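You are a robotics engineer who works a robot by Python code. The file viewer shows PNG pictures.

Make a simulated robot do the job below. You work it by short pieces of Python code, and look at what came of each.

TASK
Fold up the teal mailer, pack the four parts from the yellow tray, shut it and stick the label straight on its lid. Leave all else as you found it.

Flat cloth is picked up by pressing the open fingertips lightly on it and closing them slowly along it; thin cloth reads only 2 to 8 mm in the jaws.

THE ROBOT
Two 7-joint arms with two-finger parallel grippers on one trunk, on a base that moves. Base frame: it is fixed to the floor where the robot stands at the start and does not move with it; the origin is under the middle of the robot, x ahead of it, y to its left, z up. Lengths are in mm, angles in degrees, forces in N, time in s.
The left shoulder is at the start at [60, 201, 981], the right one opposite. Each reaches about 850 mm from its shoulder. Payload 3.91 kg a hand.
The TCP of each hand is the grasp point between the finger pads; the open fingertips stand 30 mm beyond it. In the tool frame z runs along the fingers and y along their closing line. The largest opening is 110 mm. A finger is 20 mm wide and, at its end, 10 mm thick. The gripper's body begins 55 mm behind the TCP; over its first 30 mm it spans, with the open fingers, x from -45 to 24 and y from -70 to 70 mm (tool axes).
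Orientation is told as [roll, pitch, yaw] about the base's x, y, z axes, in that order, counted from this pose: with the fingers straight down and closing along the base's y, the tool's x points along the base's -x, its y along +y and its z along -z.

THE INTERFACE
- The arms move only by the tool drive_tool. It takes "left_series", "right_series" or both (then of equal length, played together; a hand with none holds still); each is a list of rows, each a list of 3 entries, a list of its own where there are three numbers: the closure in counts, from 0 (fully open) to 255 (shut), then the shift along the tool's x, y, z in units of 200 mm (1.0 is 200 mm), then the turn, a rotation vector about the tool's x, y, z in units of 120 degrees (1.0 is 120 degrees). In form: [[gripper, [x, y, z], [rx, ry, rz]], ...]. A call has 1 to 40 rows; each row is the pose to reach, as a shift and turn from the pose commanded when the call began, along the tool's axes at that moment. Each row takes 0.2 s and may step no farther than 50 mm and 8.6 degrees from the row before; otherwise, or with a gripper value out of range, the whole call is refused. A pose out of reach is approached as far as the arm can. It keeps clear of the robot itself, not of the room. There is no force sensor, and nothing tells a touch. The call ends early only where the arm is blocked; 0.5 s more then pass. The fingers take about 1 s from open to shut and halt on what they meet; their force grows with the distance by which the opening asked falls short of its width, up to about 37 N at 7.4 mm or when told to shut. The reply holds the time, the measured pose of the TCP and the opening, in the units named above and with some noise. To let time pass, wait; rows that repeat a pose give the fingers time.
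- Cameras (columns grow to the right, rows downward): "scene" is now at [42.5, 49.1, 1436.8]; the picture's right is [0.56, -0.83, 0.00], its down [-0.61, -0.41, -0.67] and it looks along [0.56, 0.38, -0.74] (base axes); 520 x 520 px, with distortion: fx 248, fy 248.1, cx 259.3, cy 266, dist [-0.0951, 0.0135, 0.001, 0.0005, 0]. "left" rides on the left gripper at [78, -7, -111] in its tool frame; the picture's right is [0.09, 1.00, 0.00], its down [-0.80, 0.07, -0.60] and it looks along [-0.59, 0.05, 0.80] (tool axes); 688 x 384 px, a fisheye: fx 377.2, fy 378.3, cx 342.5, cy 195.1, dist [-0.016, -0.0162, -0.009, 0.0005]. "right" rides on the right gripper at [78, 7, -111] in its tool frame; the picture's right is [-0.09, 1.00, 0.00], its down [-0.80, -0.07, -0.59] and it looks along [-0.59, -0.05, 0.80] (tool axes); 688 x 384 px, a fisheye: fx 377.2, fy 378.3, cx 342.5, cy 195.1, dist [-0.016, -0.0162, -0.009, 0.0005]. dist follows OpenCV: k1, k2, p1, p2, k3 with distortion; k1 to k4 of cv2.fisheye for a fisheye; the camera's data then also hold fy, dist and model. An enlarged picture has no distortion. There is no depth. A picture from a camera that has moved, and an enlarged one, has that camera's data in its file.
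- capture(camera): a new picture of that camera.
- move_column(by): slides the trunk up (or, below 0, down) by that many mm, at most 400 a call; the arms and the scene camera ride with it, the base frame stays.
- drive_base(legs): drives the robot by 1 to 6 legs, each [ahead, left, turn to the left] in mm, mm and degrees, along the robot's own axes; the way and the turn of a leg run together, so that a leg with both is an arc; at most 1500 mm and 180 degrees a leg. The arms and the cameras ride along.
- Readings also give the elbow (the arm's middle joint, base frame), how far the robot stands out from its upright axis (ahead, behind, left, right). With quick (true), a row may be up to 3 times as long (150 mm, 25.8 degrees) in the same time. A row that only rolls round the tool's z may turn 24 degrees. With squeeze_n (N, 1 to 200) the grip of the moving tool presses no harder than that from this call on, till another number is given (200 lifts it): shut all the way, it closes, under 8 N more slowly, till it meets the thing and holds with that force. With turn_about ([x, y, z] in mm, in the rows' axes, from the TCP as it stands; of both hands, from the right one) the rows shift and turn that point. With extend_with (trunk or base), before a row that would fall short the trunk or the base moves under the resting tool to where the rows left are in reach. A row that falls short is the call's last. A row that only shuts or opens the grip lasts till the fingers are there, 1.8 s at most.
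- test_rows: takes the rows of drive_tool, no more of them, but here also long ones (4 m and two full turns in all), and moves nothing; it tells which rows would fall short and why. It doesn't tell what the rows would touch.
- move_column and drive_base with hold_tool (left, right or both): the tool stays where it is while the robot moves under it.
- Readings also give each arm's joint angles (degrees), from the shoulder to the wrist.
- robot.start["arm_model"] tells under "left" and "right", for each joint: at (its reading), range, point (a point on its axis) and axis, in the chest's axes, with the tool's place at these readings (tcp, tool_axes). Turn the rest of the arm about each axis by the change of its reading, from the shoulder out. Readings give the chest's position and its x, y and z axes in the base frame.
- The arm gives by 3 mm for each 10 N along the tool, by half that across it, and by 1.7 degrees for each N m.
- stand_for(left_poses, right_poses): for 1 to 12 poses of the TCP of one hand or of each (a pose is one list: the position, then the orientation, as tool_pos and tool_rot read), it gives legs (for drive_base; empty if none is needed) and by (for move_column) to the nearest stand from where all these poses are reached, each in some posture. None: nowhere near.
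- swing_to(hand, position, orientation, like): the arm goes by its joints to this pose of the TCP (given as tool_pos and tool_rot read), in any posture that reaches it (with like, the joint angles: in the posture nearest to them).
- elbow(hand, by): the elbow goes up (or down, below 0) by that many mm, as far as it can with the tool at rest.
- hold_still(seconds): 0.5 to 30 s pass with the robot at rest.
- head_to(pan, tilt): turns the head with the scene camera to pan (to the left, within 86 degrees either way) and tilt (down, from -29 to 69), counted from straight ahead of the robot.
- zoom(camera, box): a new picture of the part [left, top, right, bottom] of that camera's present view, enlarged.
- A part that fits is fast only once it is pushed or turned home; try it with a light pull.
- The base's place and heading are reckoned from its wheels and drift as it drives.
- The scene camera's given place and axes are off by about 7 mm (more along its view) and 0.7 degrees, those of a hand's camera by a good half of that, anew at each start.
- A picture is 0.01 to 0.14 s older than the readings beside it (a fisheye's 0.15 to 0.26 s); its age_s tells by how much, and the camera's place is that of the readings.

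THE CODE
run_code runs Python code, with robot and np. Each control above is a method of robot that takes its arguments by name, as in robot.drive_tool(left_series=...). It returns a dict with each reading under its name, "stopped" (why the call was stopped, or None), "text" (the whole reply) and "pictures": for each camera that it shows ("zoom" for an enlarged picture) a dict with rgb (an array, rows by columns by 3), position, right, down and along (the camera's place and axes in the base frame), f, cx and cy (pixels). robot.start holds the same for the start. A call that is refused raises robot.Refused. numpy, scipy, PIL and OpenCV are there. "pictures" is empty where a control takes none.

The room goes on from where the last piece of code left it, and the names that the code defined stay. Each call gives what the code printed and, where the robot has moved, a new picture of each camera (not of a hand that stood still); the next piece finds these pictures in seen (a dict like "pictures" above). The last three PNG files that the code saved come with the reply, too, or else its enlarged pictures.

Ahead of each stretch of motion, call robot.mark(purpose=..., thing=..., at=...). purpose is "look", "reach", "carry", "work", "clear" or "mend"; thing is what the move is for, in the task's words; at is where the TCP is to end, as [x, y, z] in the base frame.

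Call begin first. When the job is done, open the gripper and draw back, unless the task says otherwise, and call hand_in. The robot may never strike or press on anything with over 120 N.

Request:
begin()

```text
The code runs in /workdir/runs/start0.
clock: 0.0
left_tool_pos: [349.8, 507.7, 963.5]
left_tool_rot: [-0.1, 0.1, 0.0]
left_width: 110.0
left_joint angles: [34.3, 9.5, -3.8, 90.0, -16.2, 68.6, -33.6]
left_elbow: [106.8, 346.4, 1285.7]
right_tool_pos: [443.0, 41.6, 1019.0]
right_tool_rot: [-0.1, 0.1, 0.0]
right_width: 110.3
right_joint angles: [-32.0, 37.9, 11.6, 75.8, -22.1, 81.7, 48.2]
right_elbow: [236.6, -188.9, 1269.6]
trunk travel left (down, up): [-425.0, 165.0]
robot x, y, heading: [1.9, 0.4, -0.1]
stands out: [496.0, 287.0, 578.0, 296.0]
chest position: [1.8, 1.0, 980.1]
chest axes: [[1.0, 0.0, -0.0016], [0.0, 1.0, -0.0012], [0.0016, 0.0012, 1.0]]
head pan, tilt: [34.1, 47.5]
at 0 s; pictures: scene, right, left
```

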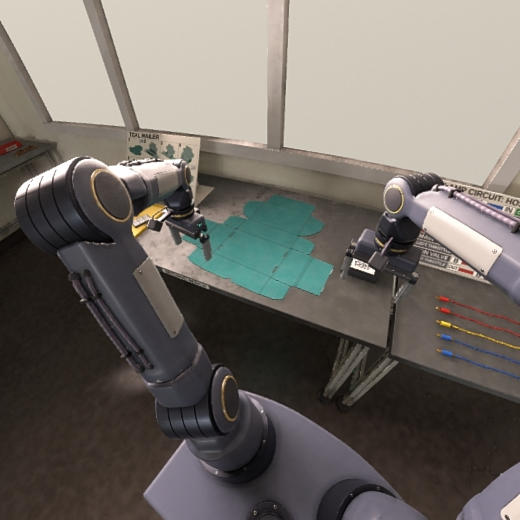

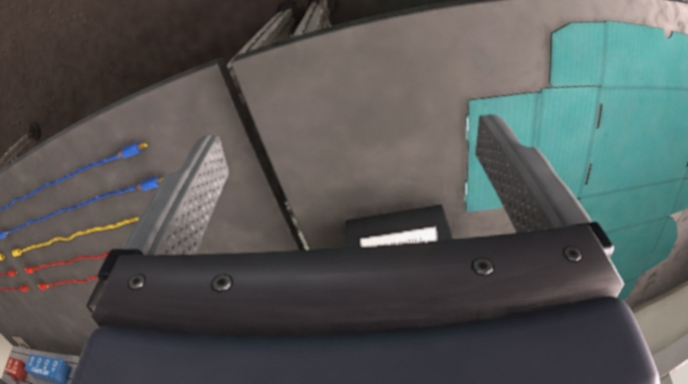

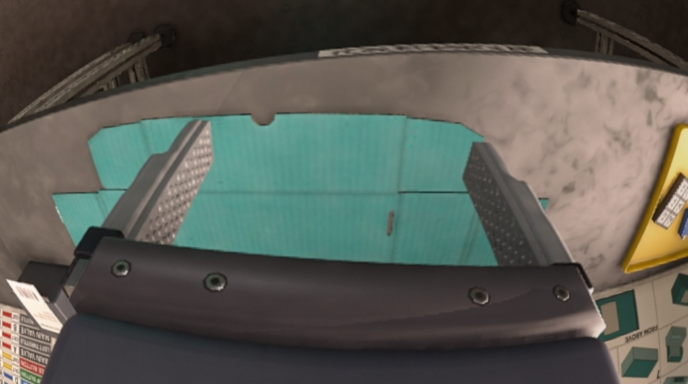

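```python
from PIL import Image
import cv2, json
print(robot.start.keys())
print(robot.start['text'])
print(robot.start['arm_model'])
for k,v in robot.start['pictures'].items():
    print(k,{a:b for a,b in v.items() if a!='rgb'})
r=robot.zoom(camera='scene',box=[115,120,215,220]); Image.fromarray(r['pictures']['zoom']['rgb']).save('a.png')
print(r['text'])
r=robot.zoom(camera='scene',box=[180,170,350,340]); Image.fromarray(r['pictures']['zoom']['rgb']).save('b.png')
r=robot.zoom(camera='scene',box=[320,220,410,310]); Image.fromarray(r['pictures']['zoom']['rgb']).save('c.png')
```

```text
dict_keys(['stopped', 'text', 'clock', 'left_tool_pos', 'left_tool_rot', 'left_width', 'left_joint angles', 'left_elbow', 'right_tool_pos', 'right_tool_rot', 'right_width', 'right_joint angles', 'right_elbow', 'trunk travel left (down, up)', 'robot x, y, heading', 'stands out', 'chest position', 'chest axes', 'head pan, tilt', 'pictures', 'arm_model'])
clock: 0.0
left_tool_pos: [349.8, 507.7, 963.5]
left_tool_rot: [-0.1, 0.1, 0.0]
left_width: 110.0
left_joint angles: [34.3, 9.5, -3.8, 90.0, -16.2, 68.6, -33.6]
left_elbow: [106.8, 346.4, 1285.7]
right_tool_pos: [443.0, 41.6, 1019.0]
right_tool_rot: [-0.1, 0.1, 0.0]
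right_width: 110.3
right_joint angles: [-32.0, 37.9, 11.6, 75.8, -22.1, 81.7, 48.2]
right_elbow: [236.6, -188.9, 1269.6]
trunk travel left (down, up): [-425.0, 165.0]
robot x, y, heading: [1.9, 0.4, -0.1]
stands out: [496.0, 287.0, 578.0, 296.0]
chest position: [1.8, 1.0, 980.1]
chest axes: [[1.0, 0.0, -0.0016], [0.0, 1.0, -0.0012], [0.0016, 0.0012, 1.0]]
head pan, tilt: [34.1, 47.5]
{'left': {'at': [34.35, 9.53, -3.77, 90.03, -16.19, 68.57, -33.63], 'range': [[-129.0, 129.0], [-84.0, 118.0], [-147.0, 147.0], [2.0, 152.0], [-164.0, 164.0], [-115.0, 115.0], [-172.0, 172.0]], 'point': [[58.7, 145.2, -150.7], [58.4, 200.3, 0.6], [72.2, 243.3, 91.3], [104.2, 343.9, 303.1], [181.6, 395.4, 266.9], [346.2, 504.9, 189.9], [346.4, 505.0, 119.9]], 'axis': [[-0.0015, 0.3418, 0.9398], [-0.5638, 0.7759, -0.2831], [-0.1353, -0.4249, -0.8951], [-0.6162, 0.7435, -0.2598], [-0.7758, -0.5161, 0.3629], [-0.5539, 0.8326, 0.0], [-0.0022, -0.0014, 1.0]], 'slides': [False, False, False, False, False, False, False], 'tcp': [346.7, 505.2, -15.1], 'tool_axes': [[-1.0, 0.0, -0.0022], [0.0, 1.0, 0.0014], [0.0022, 0.0014, -1.0]]}, 'right': {'at': [-32.04, 37.86, 11.58, 75.76, -22.07, 81.66, 48.16], 'range': [[-129.0, 129.0], [-84.0, 118.0], [-147.0, 147.0], [2.0, 152.0], [-164.0, 164.0], [-115.0, 115.0], [-172.0, 172.0]], 'point': [[58.7, -147.2, -151.0], [58.4, -202.6, 0.1], [111.0, -199.1, 86.7], [233.8, -191.0, 288.8], [299.7, -117.4, 274.6], [439.9, 39.0, 244.3], [440.0, 39.1, 174.3]], 'axis': [[0.0015, 0.344, -0.939], [-0.531, 0.7959, 0.2908], [0.5188, 0.0341, 0.8542], [-0.6547, 0.6584, 0.3713], [0.6605, 0.7372, -0.1426], [-0.7448, 0.6673, -0.0005], [0.002, 0.0014, -1.0]], 'slides': [False, False, False, False, False, False, False], 'tcp': [440.3, 39.2, 39.3], 'tool_axes': [[-1.0, 0.0003, -0.002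], [0.0003, 1.0, 0.0014], [0.002, 0.0014, -1.0]]}}
scene {'position': array([  42.5,   49.1, 1436.8]), 'right': array([ 5.601e-01, -8.284e-01,  1.000e-04]), 'down': array([-0.6116, -0.4135, -0.6745]), 'along': array([ 0.5588,  0.3777, -0.7383]), 'f': 248.0, 'cx': 259.3, 'cy': 266.0, 'fy': 248.1, 'dist': array([-0.0951,  0.0135,  0.001 ,  0.0005,  0.    ]), 'model': 'radial', 'age_s': 0.112}
right {'position': array([ 365.3,   48.3, 1130.2]), 'right': array([ 8.94e-02,  9.96e-01, -5.00e-04]), 'down': array([ 0.802 , -0.0717,  0.5931]), 'along': array([ 0.5907, -0.0534, -0.8052]), 'f': 377.2, 'cx': 342.5, 'cy': 195.1, 'fy': 378.3, 'dist': array([-0.016 , -0.0162, -0.009 ,  0.0005]), 'model': 'fisheye', 'age_s': 0.204}
left {'position': array([ 270.9,  500.4, 1075.2]), 'right': array([-0.0873,  0.9962, -0.001 ]), 'down': array([0.8015, 0.0708, 0.5938]), 'along': array([ 0.5917,  0.0512, -0.8045]), 'f': 377.2, 'cx': 342.5, 'cy': 195.1, 'fy': 378.3, 'dist': array([-0.016 , -0.0162, -0.009 ,  0.0005]), 'model': 'fisheye', 'age_s': 0.217}
4.70 times; it has an f, cx and cy of its own
at 0 s; pictures: a.png, b.png, c.png
```

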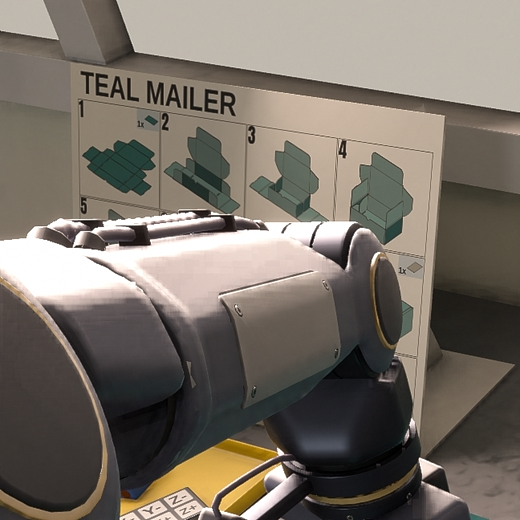

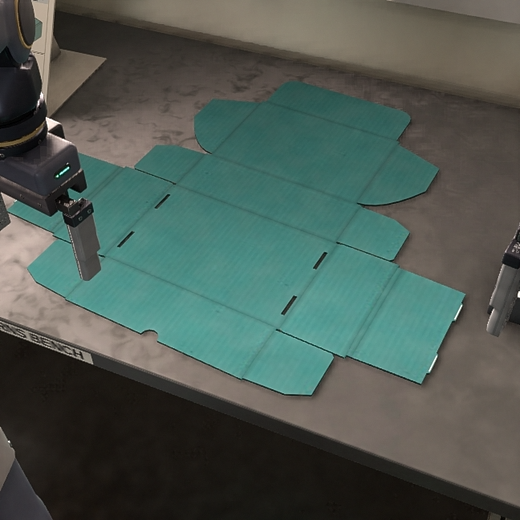

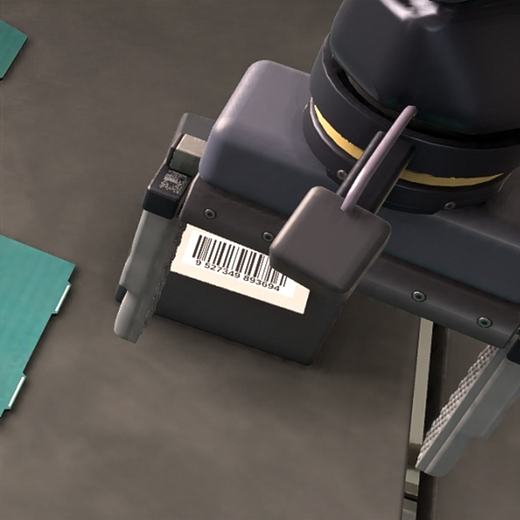

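```python
r=robot.zoom(camera='left',box=[570,230,688,384]); Image.fromarray(r['pictures']['zoom']['rgb']).save('a.png')
print(r['text']); print({a:b for a,b in r['pictures']['zoom'].items() if a!='rgb'})
r=robot.zoom(camera='left',box=[560,100,688,290]); Image.fromarray(r['pictures']['zoom']['rgb']).save('b.png')
r=robot.zoom(camera='scene',box=[125,125,205,205]); Image.fromarray(r['pictures']['zoom']['rgb']).save('c.png')
```

```text
1.71 times; it has an f, cx and cy of its own
{'position': array([ 270.9,  500.4, 1075.2]), 'right': array([-0.0873,  0.9962, -0.001 ]), 'down': array([0.8015, 0.0708, 0.5938]), 'along': array([ 0.5917,  0.0512, -0.8045]), 'f': 644.1, 'cx': -450.5, 'cy': -0.7, 'age_s': 0.217}
at 0 s; pictures: a.png, b.png, c.png
```

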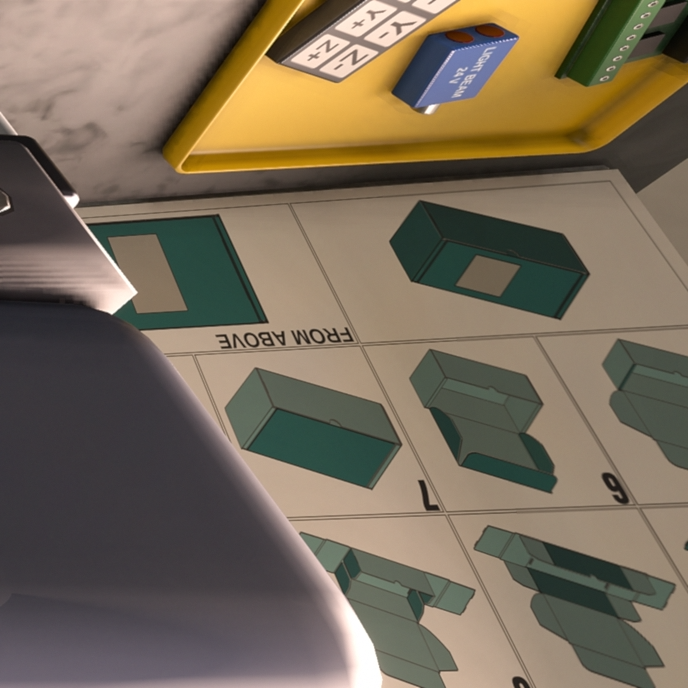

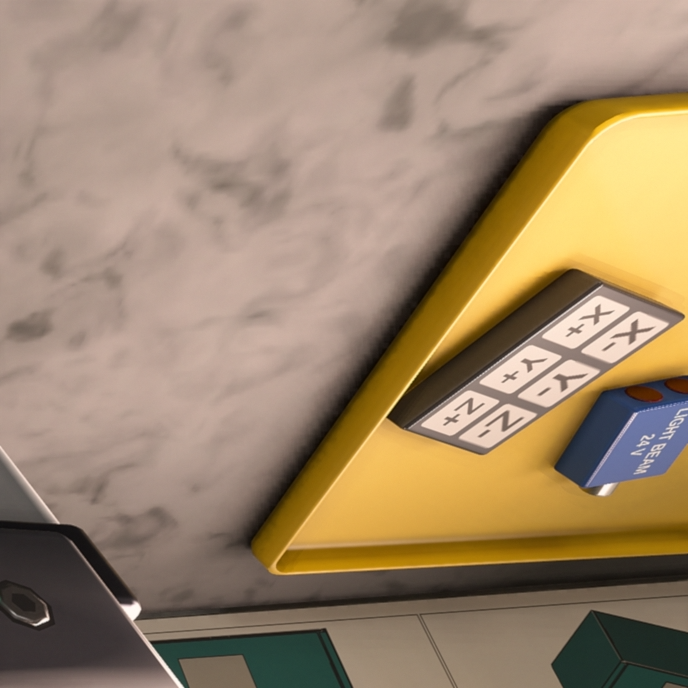

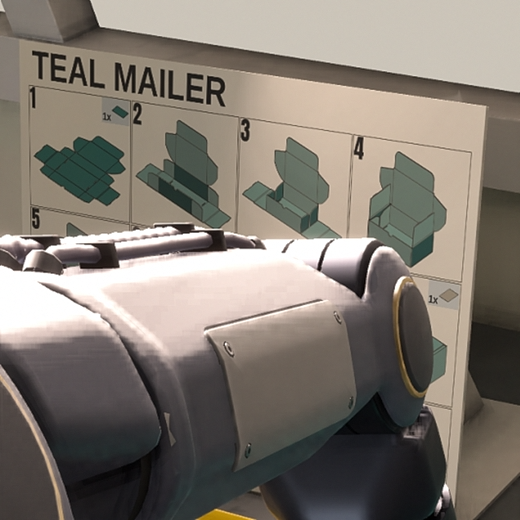

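```python
def Z(cam,box,name=None,rot=0):
    r=robot.zoom(camera=cam,box=[int(b) for b in box]); p=r['pictures']['zoom']
    if name:
        im=Image.fromarray(p['rgb'])
        if rot: im=im.rotate(rot,expand=True)
        im.save(name)
    return p
p=Z('scene',[128,138,168,168],'a.png'); print(p['rgb'].shape,p['f'])
p=Z('scene',[160,140,200,170],'b.png')
p=Z('left',[630,310,688,384],'c.png',180)
```

```text
(520, 520, 3) 2877.3
at 0 s; pictures: a.png, b.png, c.png
```

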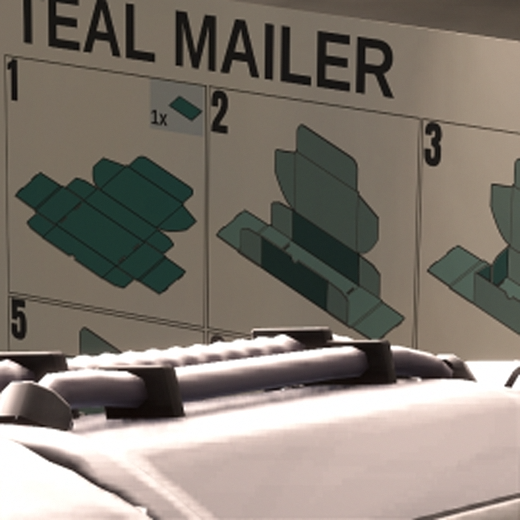

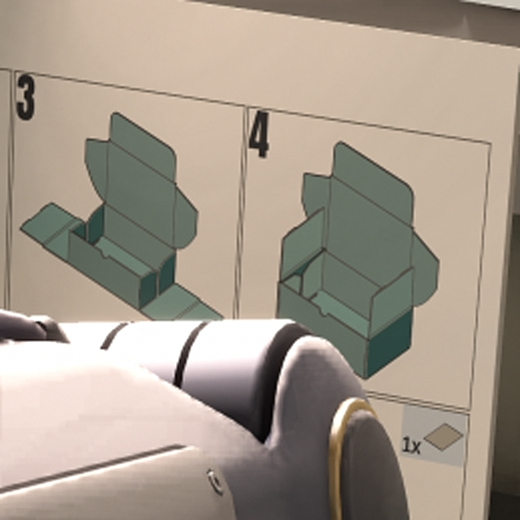

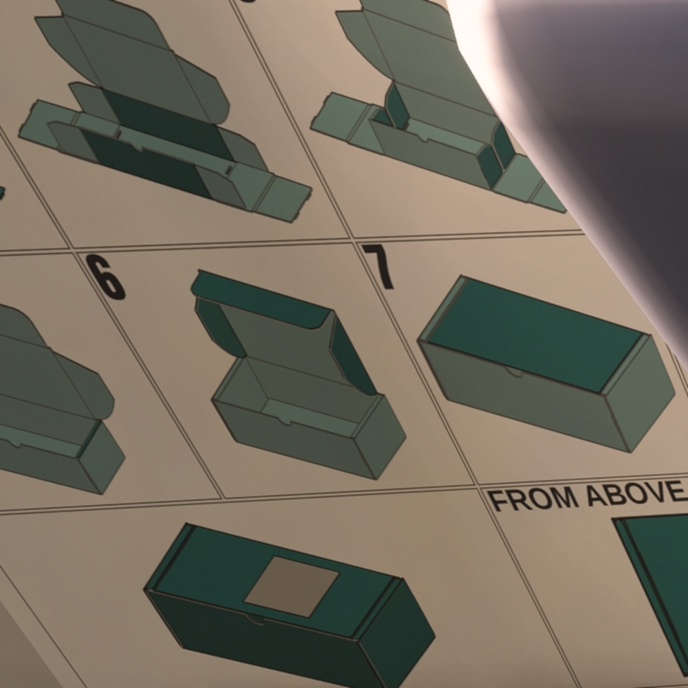

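```python
from scipy.spatial.transform import Rotation as Rot
from PIL import ImageDraw
np.set_printoptions(precision=1,suppress=True,linewidth=160)
def camR(p):
    R=np.array([p['right'],p['down'],p['along']],float)
    U,S,Vt=np.linalg.svd(R); return U@Vt
def ray(p,u,v):
    K=np.array([[p['f'],0,p['cx']],[0,p.get('fy',p['f']),p['cy']],[0,0,1.]])
    pt=np.array([[[u,v]]],float)
    m=p.get('model')
    if m=='fisheye': x,y=cv2.fisheye.undistortPoints(pt,K,np.array(p['dist'],float))[0,0]
    elif m=='radial': x,y=cv2.undistortPointsIter(pt,K,np.array(p['dist'],float),None,None,(3,50,1e-9))[0,0]
    else: x,y=(u-p['cx'])/p['f'],(v-p['cy'])/p['f']
    d=camR(p).T@np.array([x,y,1.]); return np.array(p['position'],float),d/np.linalg.norm(d)
def proj(p,P):
    P=np.atleast_2d(np.array(P,float)); q=(P-p['position'])@camR(p).T
    m=p.get('model'); fy=p.get('fy',p['f'])
    if m=='fisheye':
        r=np.hypot(q[:,0],q[:,1]); th=np.arctan2(r,q[:,2]); k=p['dist']
        td=th*(1+k[0]*th**2+k[1]*th**4+k[2]*th**6+k[3]*th**8); s=td/np.maximum(r,1e-9)
        x,y=q[:,0]*s,q[:,1]*s
    else:
        x,y=q[:,0]/q[:,2],q[:,1]/q[:,2]
        if m=='radial':
            k1,k2,p1,p2,k3=p['dist']; r2=x*x+y*y; f=1+k1*r2+k2*r2**2+k3*r2**3
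            x,y=x*f+2*p1*x*y+p2*(r2+2*x*x),y*f+p1*(r2+2*y*y)+2*p2*x*y
    return np.stack([x*p['f']+p['cx'],y*fy+p['cy']],1)
def onz(p,u,v,z):
    o,d=ray(p,u,v); return o+d*(z-o[2])/d[2]
def tri(*obs):
    A=np.zeros((3,3));b=np.zeros(3);rs=[]
    for p,u,v in obs:
        o,d=ray(p,u,v);M=np.eye(3)-np.outer(d,d);A+=M;b+=M@o;rs.append((o,M))
    X=np.linalg.solve(A,b); return X,[float(np.linalg.norm(M@(X-o))) for o,M in rs]
def ortho(p,x0,x1,y0,y1,z,s=2.0,name=None,grid=50):
    # top view: up = +x, left = +y
    xs=np.arange(x1,x0,-1/s); ys=np.arange(y1,y0,-1/s)
    X,Y=np.meshgrid(xs,ys,indexing='ij'); P=np.stack([X.ravel(),Y.ravel(),np.full(X.size,z)],1)
    uv=proj(p,P).astype(np.float32)
    im=cv2.remap(p['rgb'],uv[:,0].reshape(X.shape),uv[:,1].reshape(X.shape),cv2.INTER_CUBIC)
    im=Image.fromarray(im)
    if grid:
        d=ImageDraw.Draw(im)
        for x in np.arange(np.ceil(x0/grid)*grid,x1,grid):
            r=(x1-x)*s; d.line([(0,r),(12,r)],fill='yellow'); d.text((14,r-5),str(int(x)),fill='yellow')
            for y in np.arange(np.ceil(y0/grid)*grid,y1,grid):
                c=(y1-y)*s; d.line([(c-3,r),(c+3,r)],fill='yellow'); d.line([(c,r-3),(c,r+3)],fill='yellow')
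        for y in np.arange(np.ceil(y0/grid)*grid,y1,grid):
            c=(y1-y)*s; d.line([(c,0),(c,12)],fill='yellow'); d.text((c-8,14),str(int(y)),fill='yellow')
    if name: im.save(name)
    return im
S1=Z('scene',[250,225,340,315],'a.png')
R1=Z('right',[450,10,688,248],'b.png')
L1=Z('left',[40,80,300,260],'c.png')
```

```text
at 0 s; pictures: a.png, b.png, c.png
```

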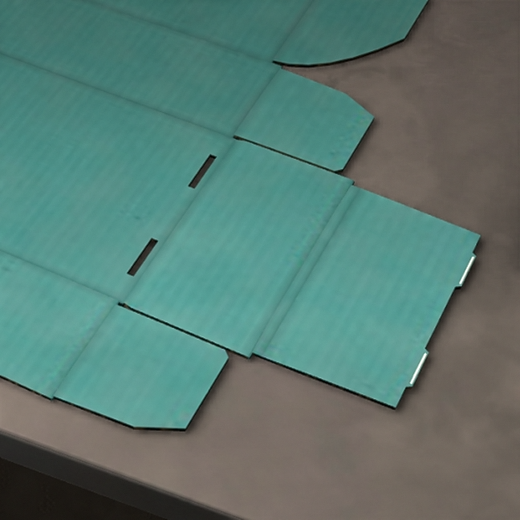

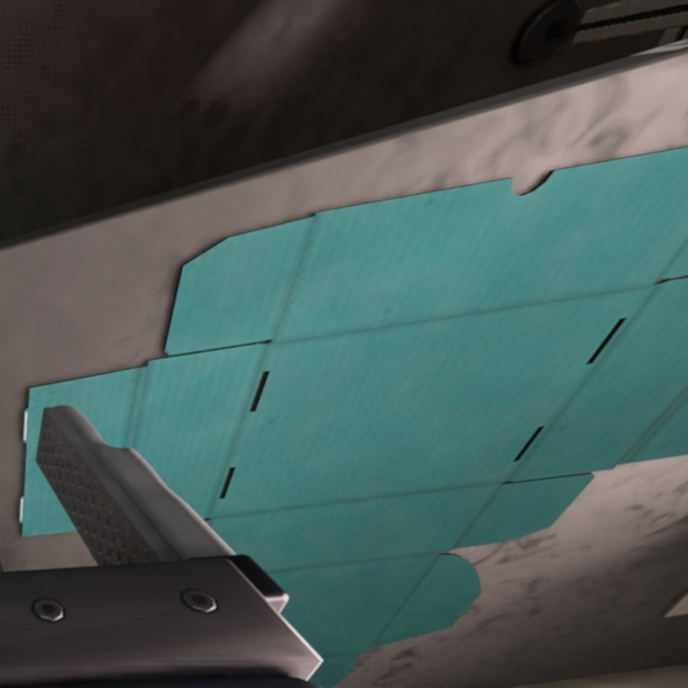

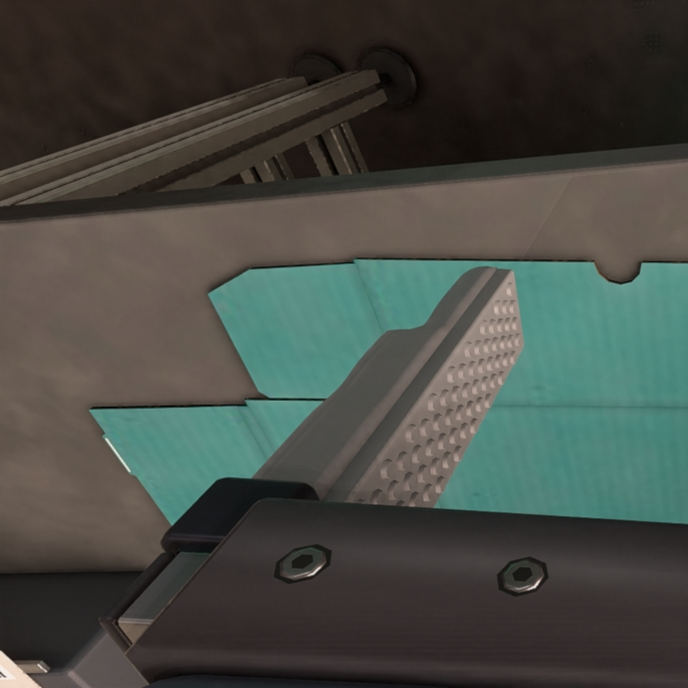

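```python
print(tri((S1,396,405),(R1,29,388),(L1,90,409)))
print(tri((R1,29,388),(L1,90,409)))
print(tri((S1,186,428),(R1,182,265),(L1,208,294)))
print(tri((R1,182,265),(L1,208,294)))
print(tri((S1,135,426),(R1,228,238),(L1,250,270)))
print(tri((R1,228,238),(L1,250,270)))
print(tri((S1,52,397),(R1,315,213),(L1,355,260)))
print(tri((R1,315,213),(L1,355,260)))
print(tri((R1,511,178),(L1,595,261)))
print(tri((R1,553,171),(L1,641,262)))
S0=Z('scene',[175,170,345,340])
```

```text
(array([518.4, 156.9, 789.8]), [14.70258778273309, 9.401602005682967, 6.507607425804979])
(array([512.1, 162.9, 787.3]), [0.8367918320361037, 0.8367918320360527])
(array([442.5, 245.8, 789.5]), [13.109406359360959, 7.923494071874354, 6.86420221084418])
(array([437. , 251.7, 787.1]), [0.8778417735245923, 0.8778417735246887])
(array([428.7, 269.8, 789.1]), [12.711639583185635, 7.216187724694243, 7.128314735767539])
(array([423.4, 275.7, 786.9]), [0.32137639773744986, 0.3213763977375256])
(array([419.9, 318.9, 788.1]), [12.708464882940941, 6.954228253844011, 7.310856809634688])
(array([414.5, 324.6, 785.9]), [0.3672999753501053, 0.36729997534994807])
(array([406.5, 433.6, 784.2]), [0.10300392005038043, 0.10300392005034266])
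(array([404.9, 454.9, 785. ]), [0.02143479587748552, 0.021434795877424646])
at 0 s; pictures: 014_zoom.png
```

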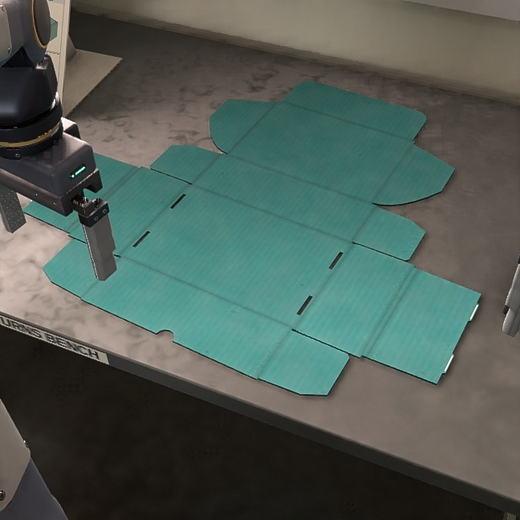

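```python
ortho(S0,350,880,100,800,786,1.6,'a.png')
ortho(R1,350,880,100,800,786,1.6,'b.png')
L2=Z('left',[40,60,640,300])
ortho(L2,350,880,100,800,786,1.6,'c.png')
```

```text
at 0 s; pictures: a.png, b.png, c.png
```

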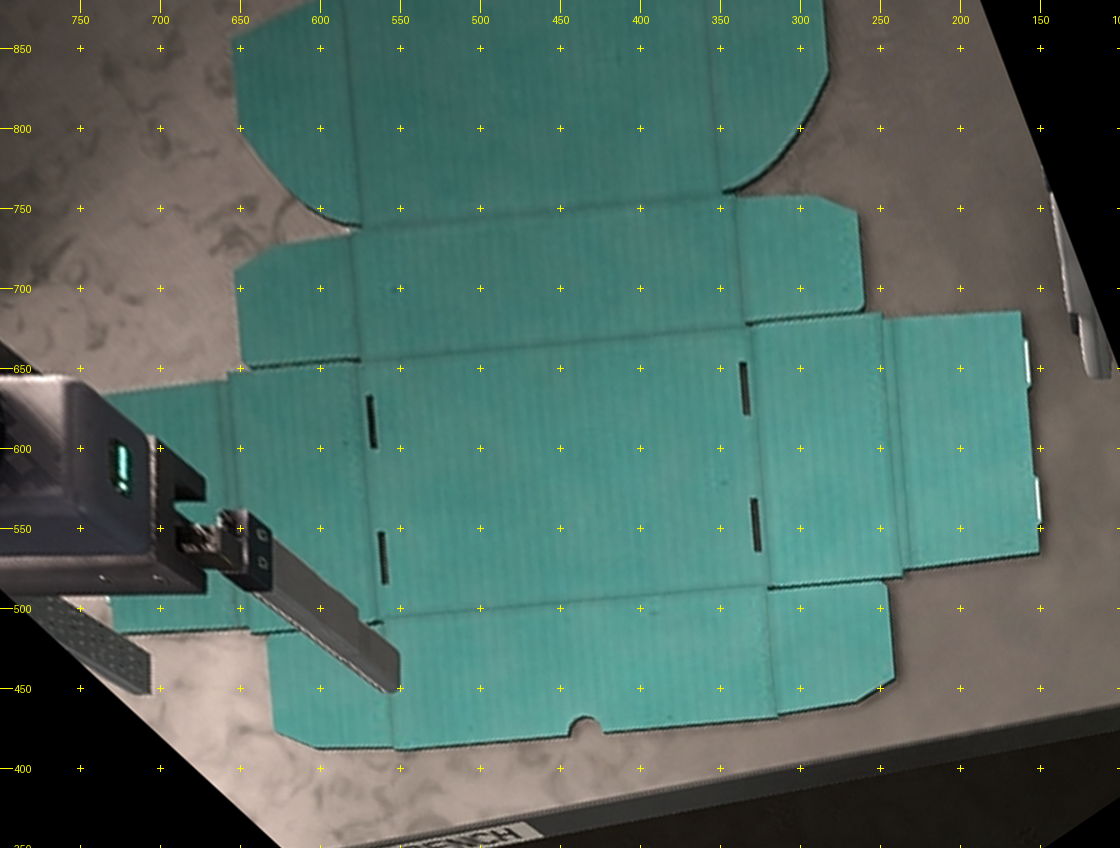

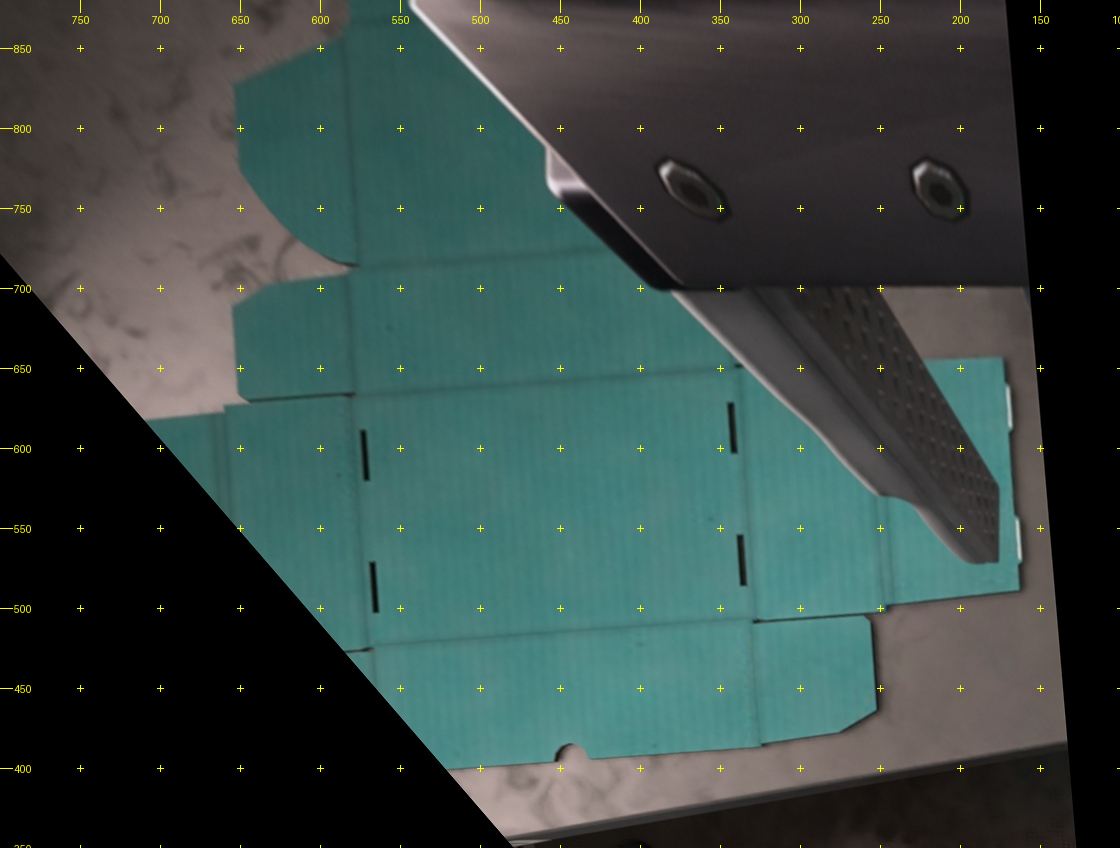

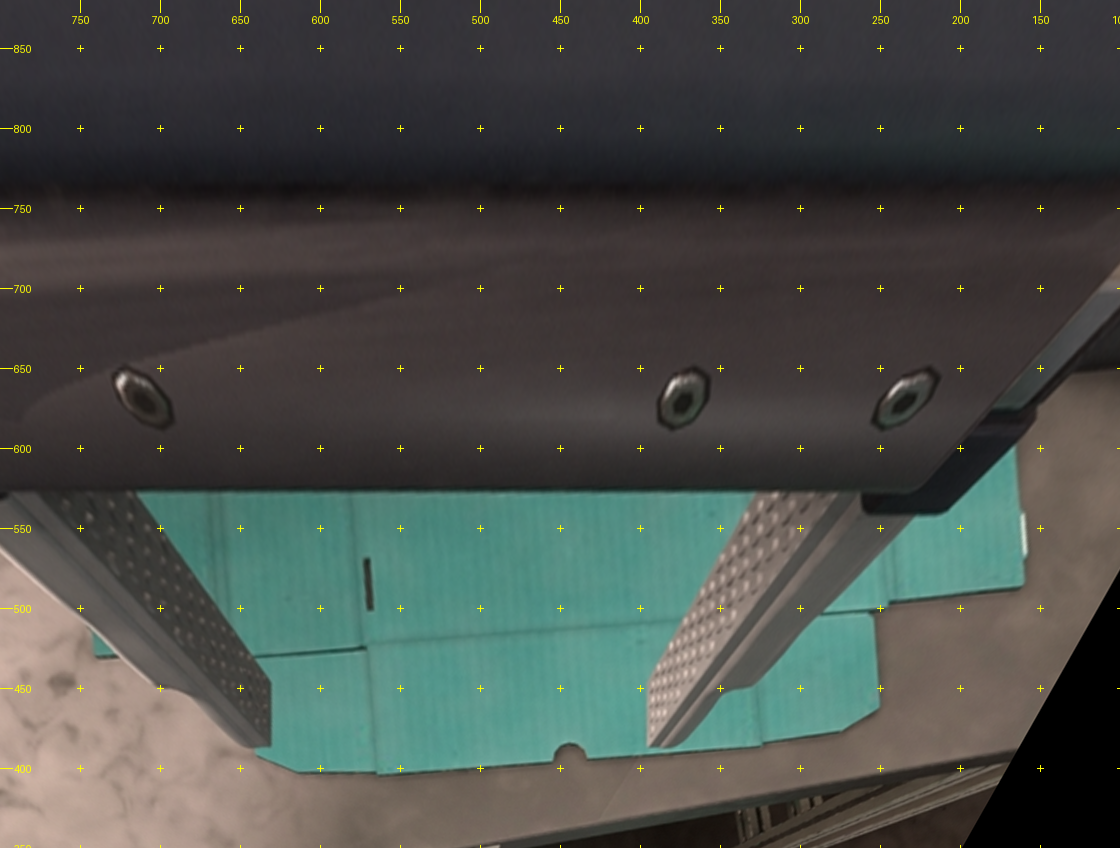

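```python
L3=Z('left',[560,110,688,384],'a.png',180)
ortho(L3,250,800,700,1250,790,1.5,'b.png')
sc=robot.capture(camera='scene')['pictures']['scene']
ortho(sc,200,1150,-300,1300,783,0.7,'c.png',100)
```

```text
at 0 s; pictures: a.png, b.png, c.png
```

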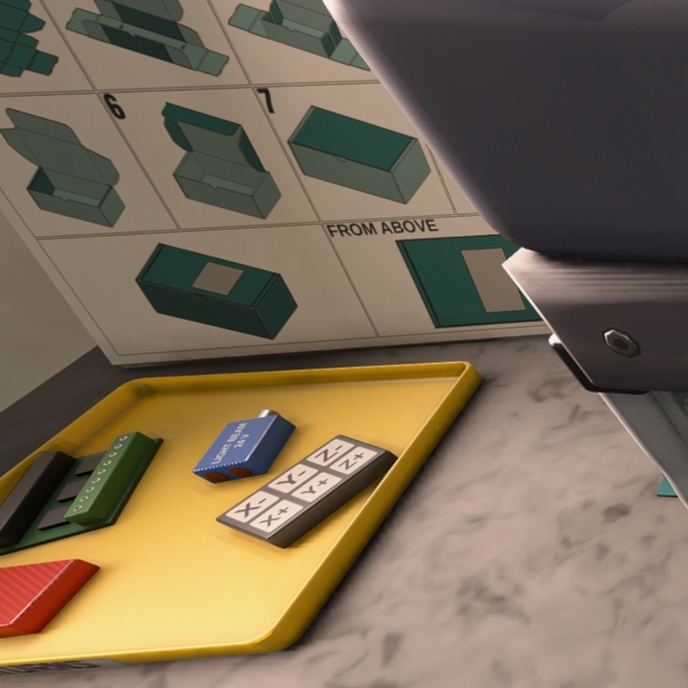

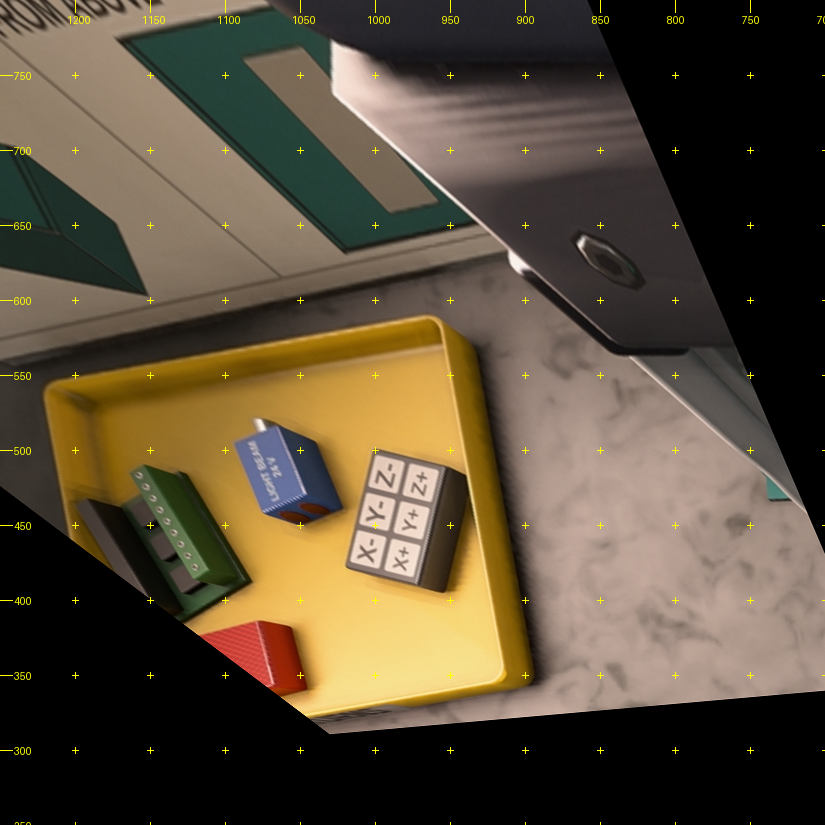

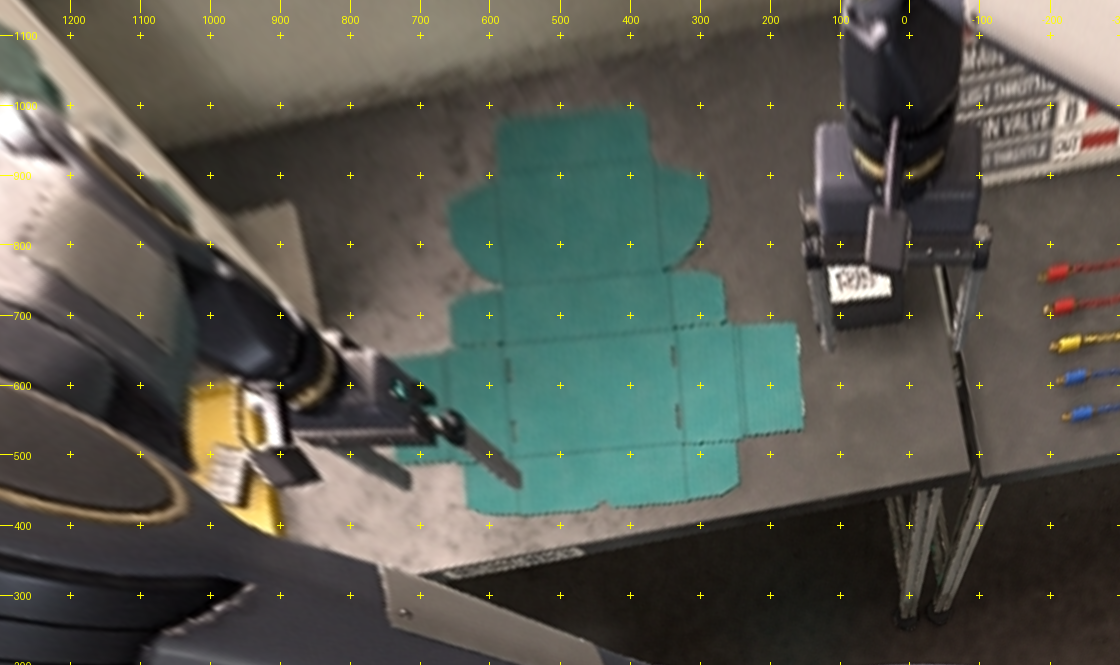

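```python
Z('scene',[165,195,225,265],'a.png')
Z('scene',[335,215,425,305],'b.png')
Z('left',[440,100,600,270],'c.png')
```

```text
at 0 s; pictures: a.png, b.png, c.png
```

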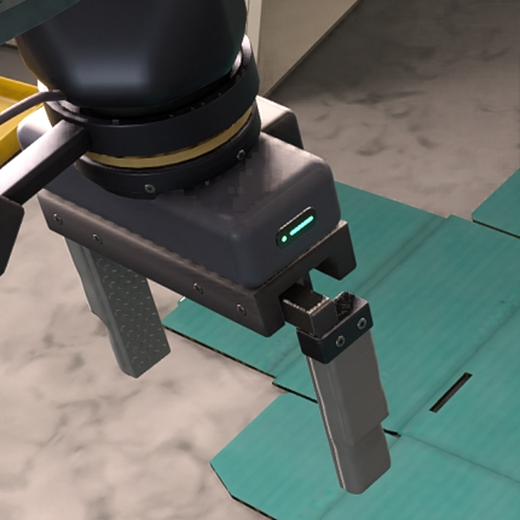

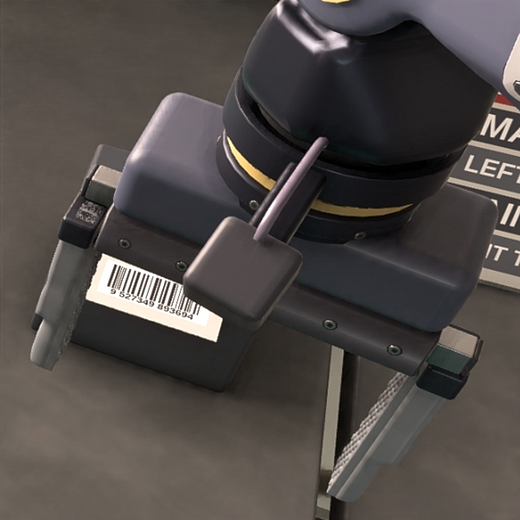

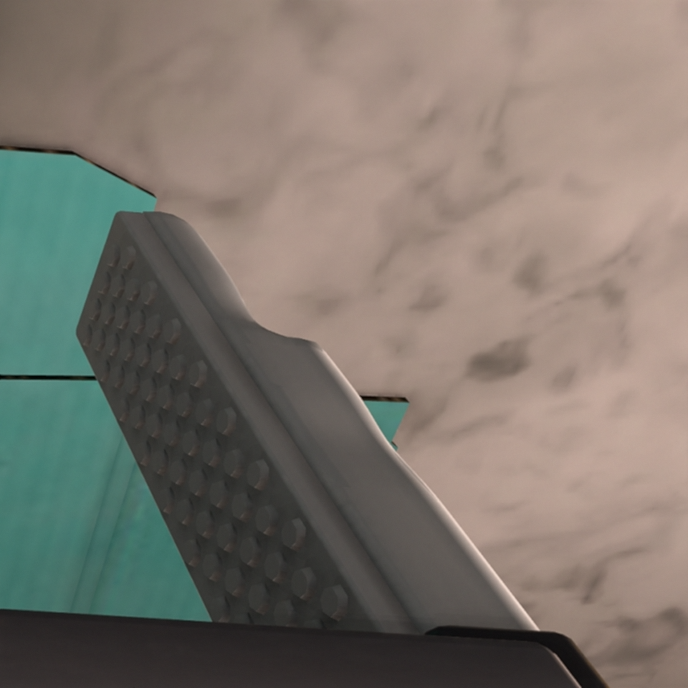

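```python
CAL=[('scene',0,S0),('scene',0,S1),('right',0,R1),('left',0,L1),('left',0,L2)]
CAL.append(('left',0,Z('left',[330,90,570,280])))
CAL.append(('right',0,Z('right',[580,10,688,200])))
CAL.append(('scene',0,Z('scene',[215,185,325,270])))
FING={'left':Z('left',[140,60,560,280]),'right':Z('right',[140,60,560,280])}
st0=robot.start
R0=np.diag([-1.,1,-1])
def RPY(r,p,y): return Rot.from_euler('xyz',[r,p,y],degrees=True).as_matrix()@R0
def toRPY(R): return Rot.from_matrix(R@R0.T).as_euler('xyz',degrees=True)
def rv(axis,deg): 
    a=np.array(axis,float); return Rot.from_rotvec(a/np.linalg.norm(a)*np.radians(deg)).as_matrix()
ST={'r':robot.start}
def meas(h,r=None):
    r=r or ST['r']; return np.array(r[h+'_tool_pos'],float),RPY(*r[h+'_tool_rot'])
def brief(r=None):
    r=r or ST['r']
    print('t',r['clock'],'stopped',r['stopped'])
    for h in('left','right'): print(' ',h,r[h+'_tool_pos'],r[h+'_tool_rot'],'w',r[h+'_width'],'q',r[h+'_joint angles'])
robot.mark(purpose='reach',thing='teal mailer',at=[535,493,1019])
r=robot.drive_base(legs=[[109,416,4.2]]); print(r['text'])
r=robot.head_to(pan=0,tilt=55); ST['r']=r; print(r['text'])
```

```text
clock: 3.0
left_tool_pos: [408.0, 945.8, 963.4]
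left_tool_rot: [-0.1, 0.1, 4.1]
left_width: 110.0
left_joint angles: [34.4, 9.6, -3.8, 89.9, -16.1, 68.7, -33.7]
left_elbow: [175.3, 768.8, 1282.1]
right_tool_pos: [535.3, 488.0, 1017.3]
right_tool_rot: [-0.1, 0.1, 4.1]
right_width: 110.3
right_joint angles: [-32.1, 38.0, 11.6, 75.7, -22.1, 81.8, 48.2]
right_elbow: [346.0, 241.3, 1269.7]
trunk travel left (down, up): [-425.0, 165.0]
robot x, y, heading: [95.4, 414.9, 4.1]
stands out: [497.0, 287.0, 578.0, 296.0]
chest position: [97.6, 415.4, 980.5]
chest axes: [[0.9974, 0.0719, -0.0017], [-0.0719, 0.9974, -0.0013], [0.0016, 0.0014, 1.0]]
head pan, tilt: [34.1, 47.5]
clock: 4.4
left_tool_pos: [408.0, 945.4, 963.6]
left_tool_rot: [-0.1, 0.1, 4.1]
left_width: 110.0
left_joint angles: [34.4, 9.6, -3.8, 89.9, -16.1, 68.7, -33.7]
left_elbow: [175.3, 768.8, 1282.1]
right_tool_pos: [535.2, 487.6, 1017.4]
right_tool_rot: [-0.1, 0.1, 4.1]
right_width: 110.3
right_joint angles: [-32.1, 37.9, 11.6, 75.7, -22.1, 81.8, 48.2]
right_elbow: [346.0, 241.3, 1269.7]
trunk travel left (down, up): [-425.0, 165.0]
robot x, y, heading: [95.3, 414.7, 4.1]
stands out: [497.0, 287.0, 578.0, 296.0]
chest position: [97.5, 415.1, 980.5]
chest axes: [[0.9974, 0.0718, -0.0016], [-0.0718, 0.9974, -0.0012], [0.0015, 0.0013, 1.0]]
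head pan, tilt: [0.1, 55.0]
at 4 s; pictures: scene, right, left, 023_zoom.png, 024_zoom.png, 025_zoom.png
```

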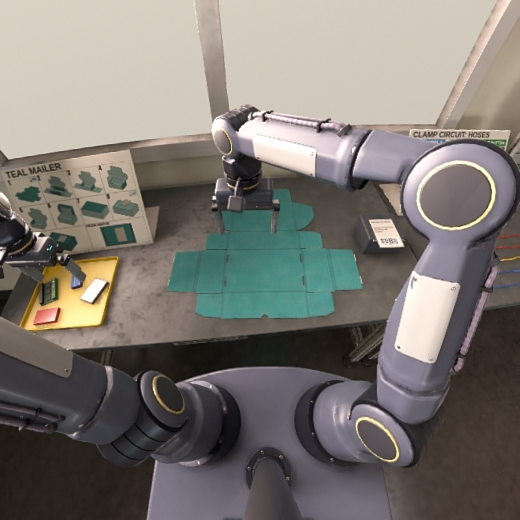

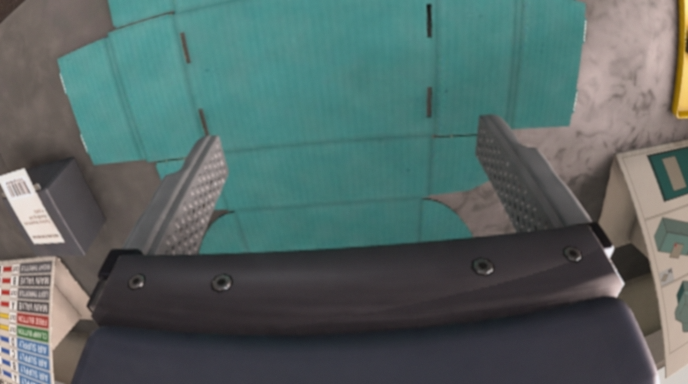

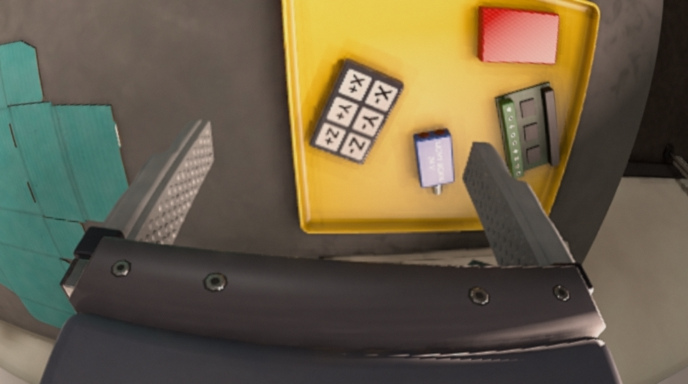

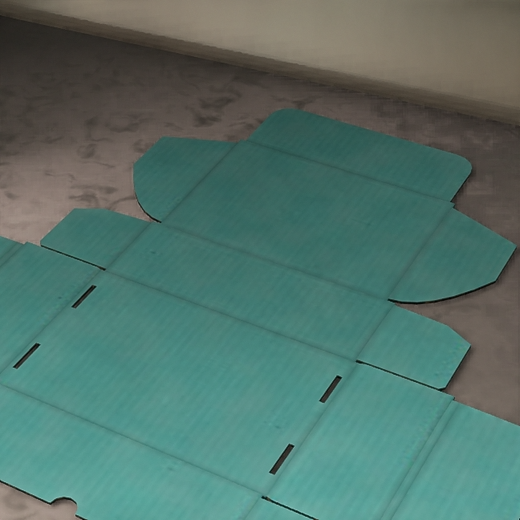

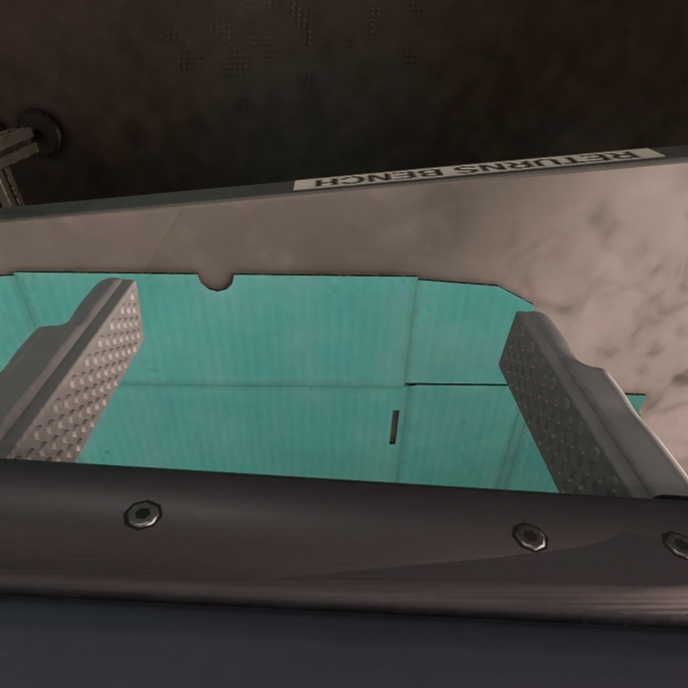

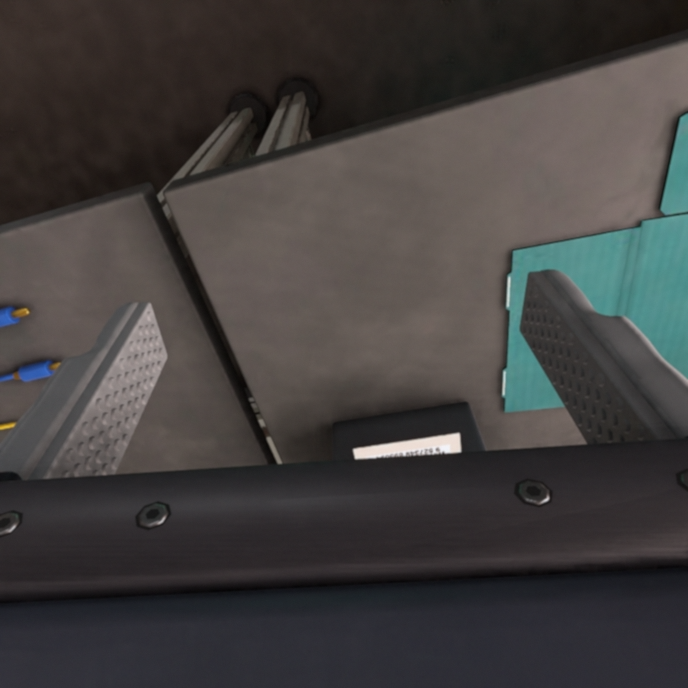

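```python
st1=ST['r']
Z('scene',[0,150,150,270],'a.png')
LAB1=Z('scene',[350,205,415,270],'b.png')
TR1=Z('left',[270,0,620,250],'c.png',180)
```

```text
at 4 s; pictures: a.png, b.png, c.png
```

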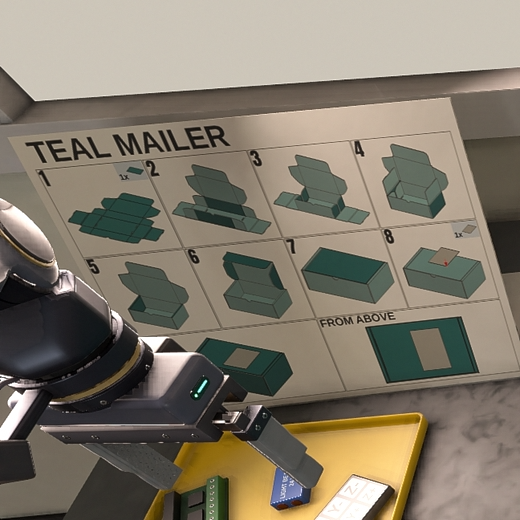

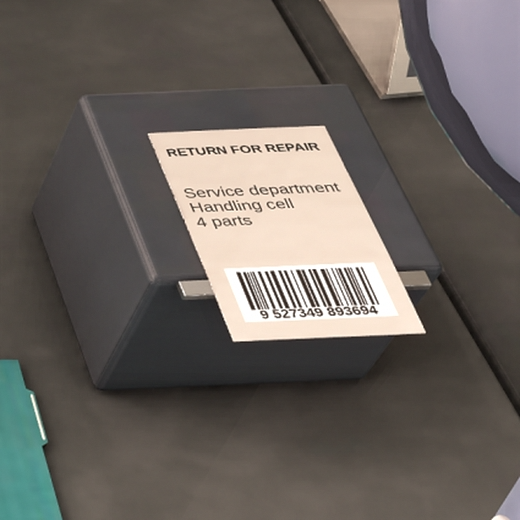

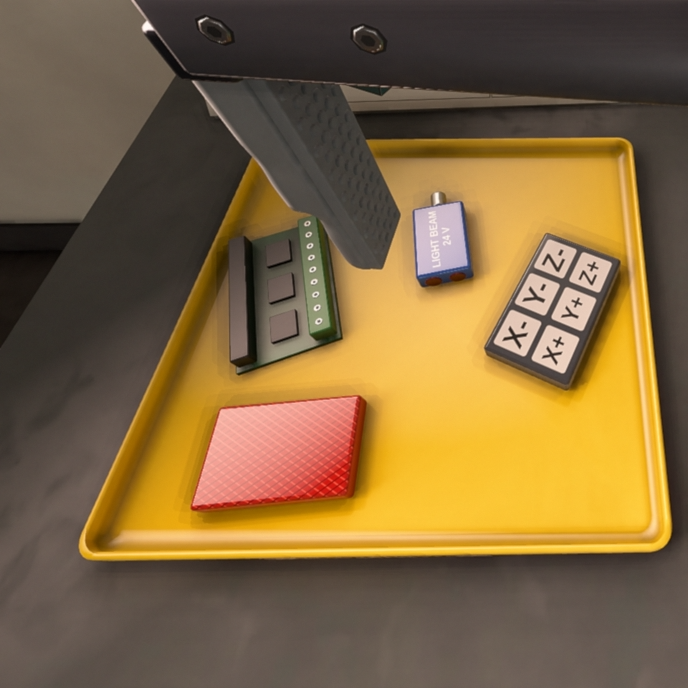

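```python
S2=Z('scene',[160,150,370,360],'a.png')
LAB2=Z('right',[0,140,120,270],'b.png')
R2=Z('right',[50,0,600,260],'c.png')
CAL+= [('scene',1,S2),('right',1,R2)]
CAL+= [('scene',1,Z('scene',[162,225,267,330])),('scene',1,Z('scene',[262,225,367,330])),('scene',1,Z('scene',[215,180,330,295]))]
CAL+= [('right',1,Z('right',[50,0,300,240])),('right',1,Z('right',[370,0,600,240])),('left',1,Z('left',[0,30,150,260]))]
TR2=Z('scene',[15,240,125,340])
Image.fromarray(S2['rgb']).save('a.png')
```

```text
at 4 s; pictures: b.png, c.png, a.png
```

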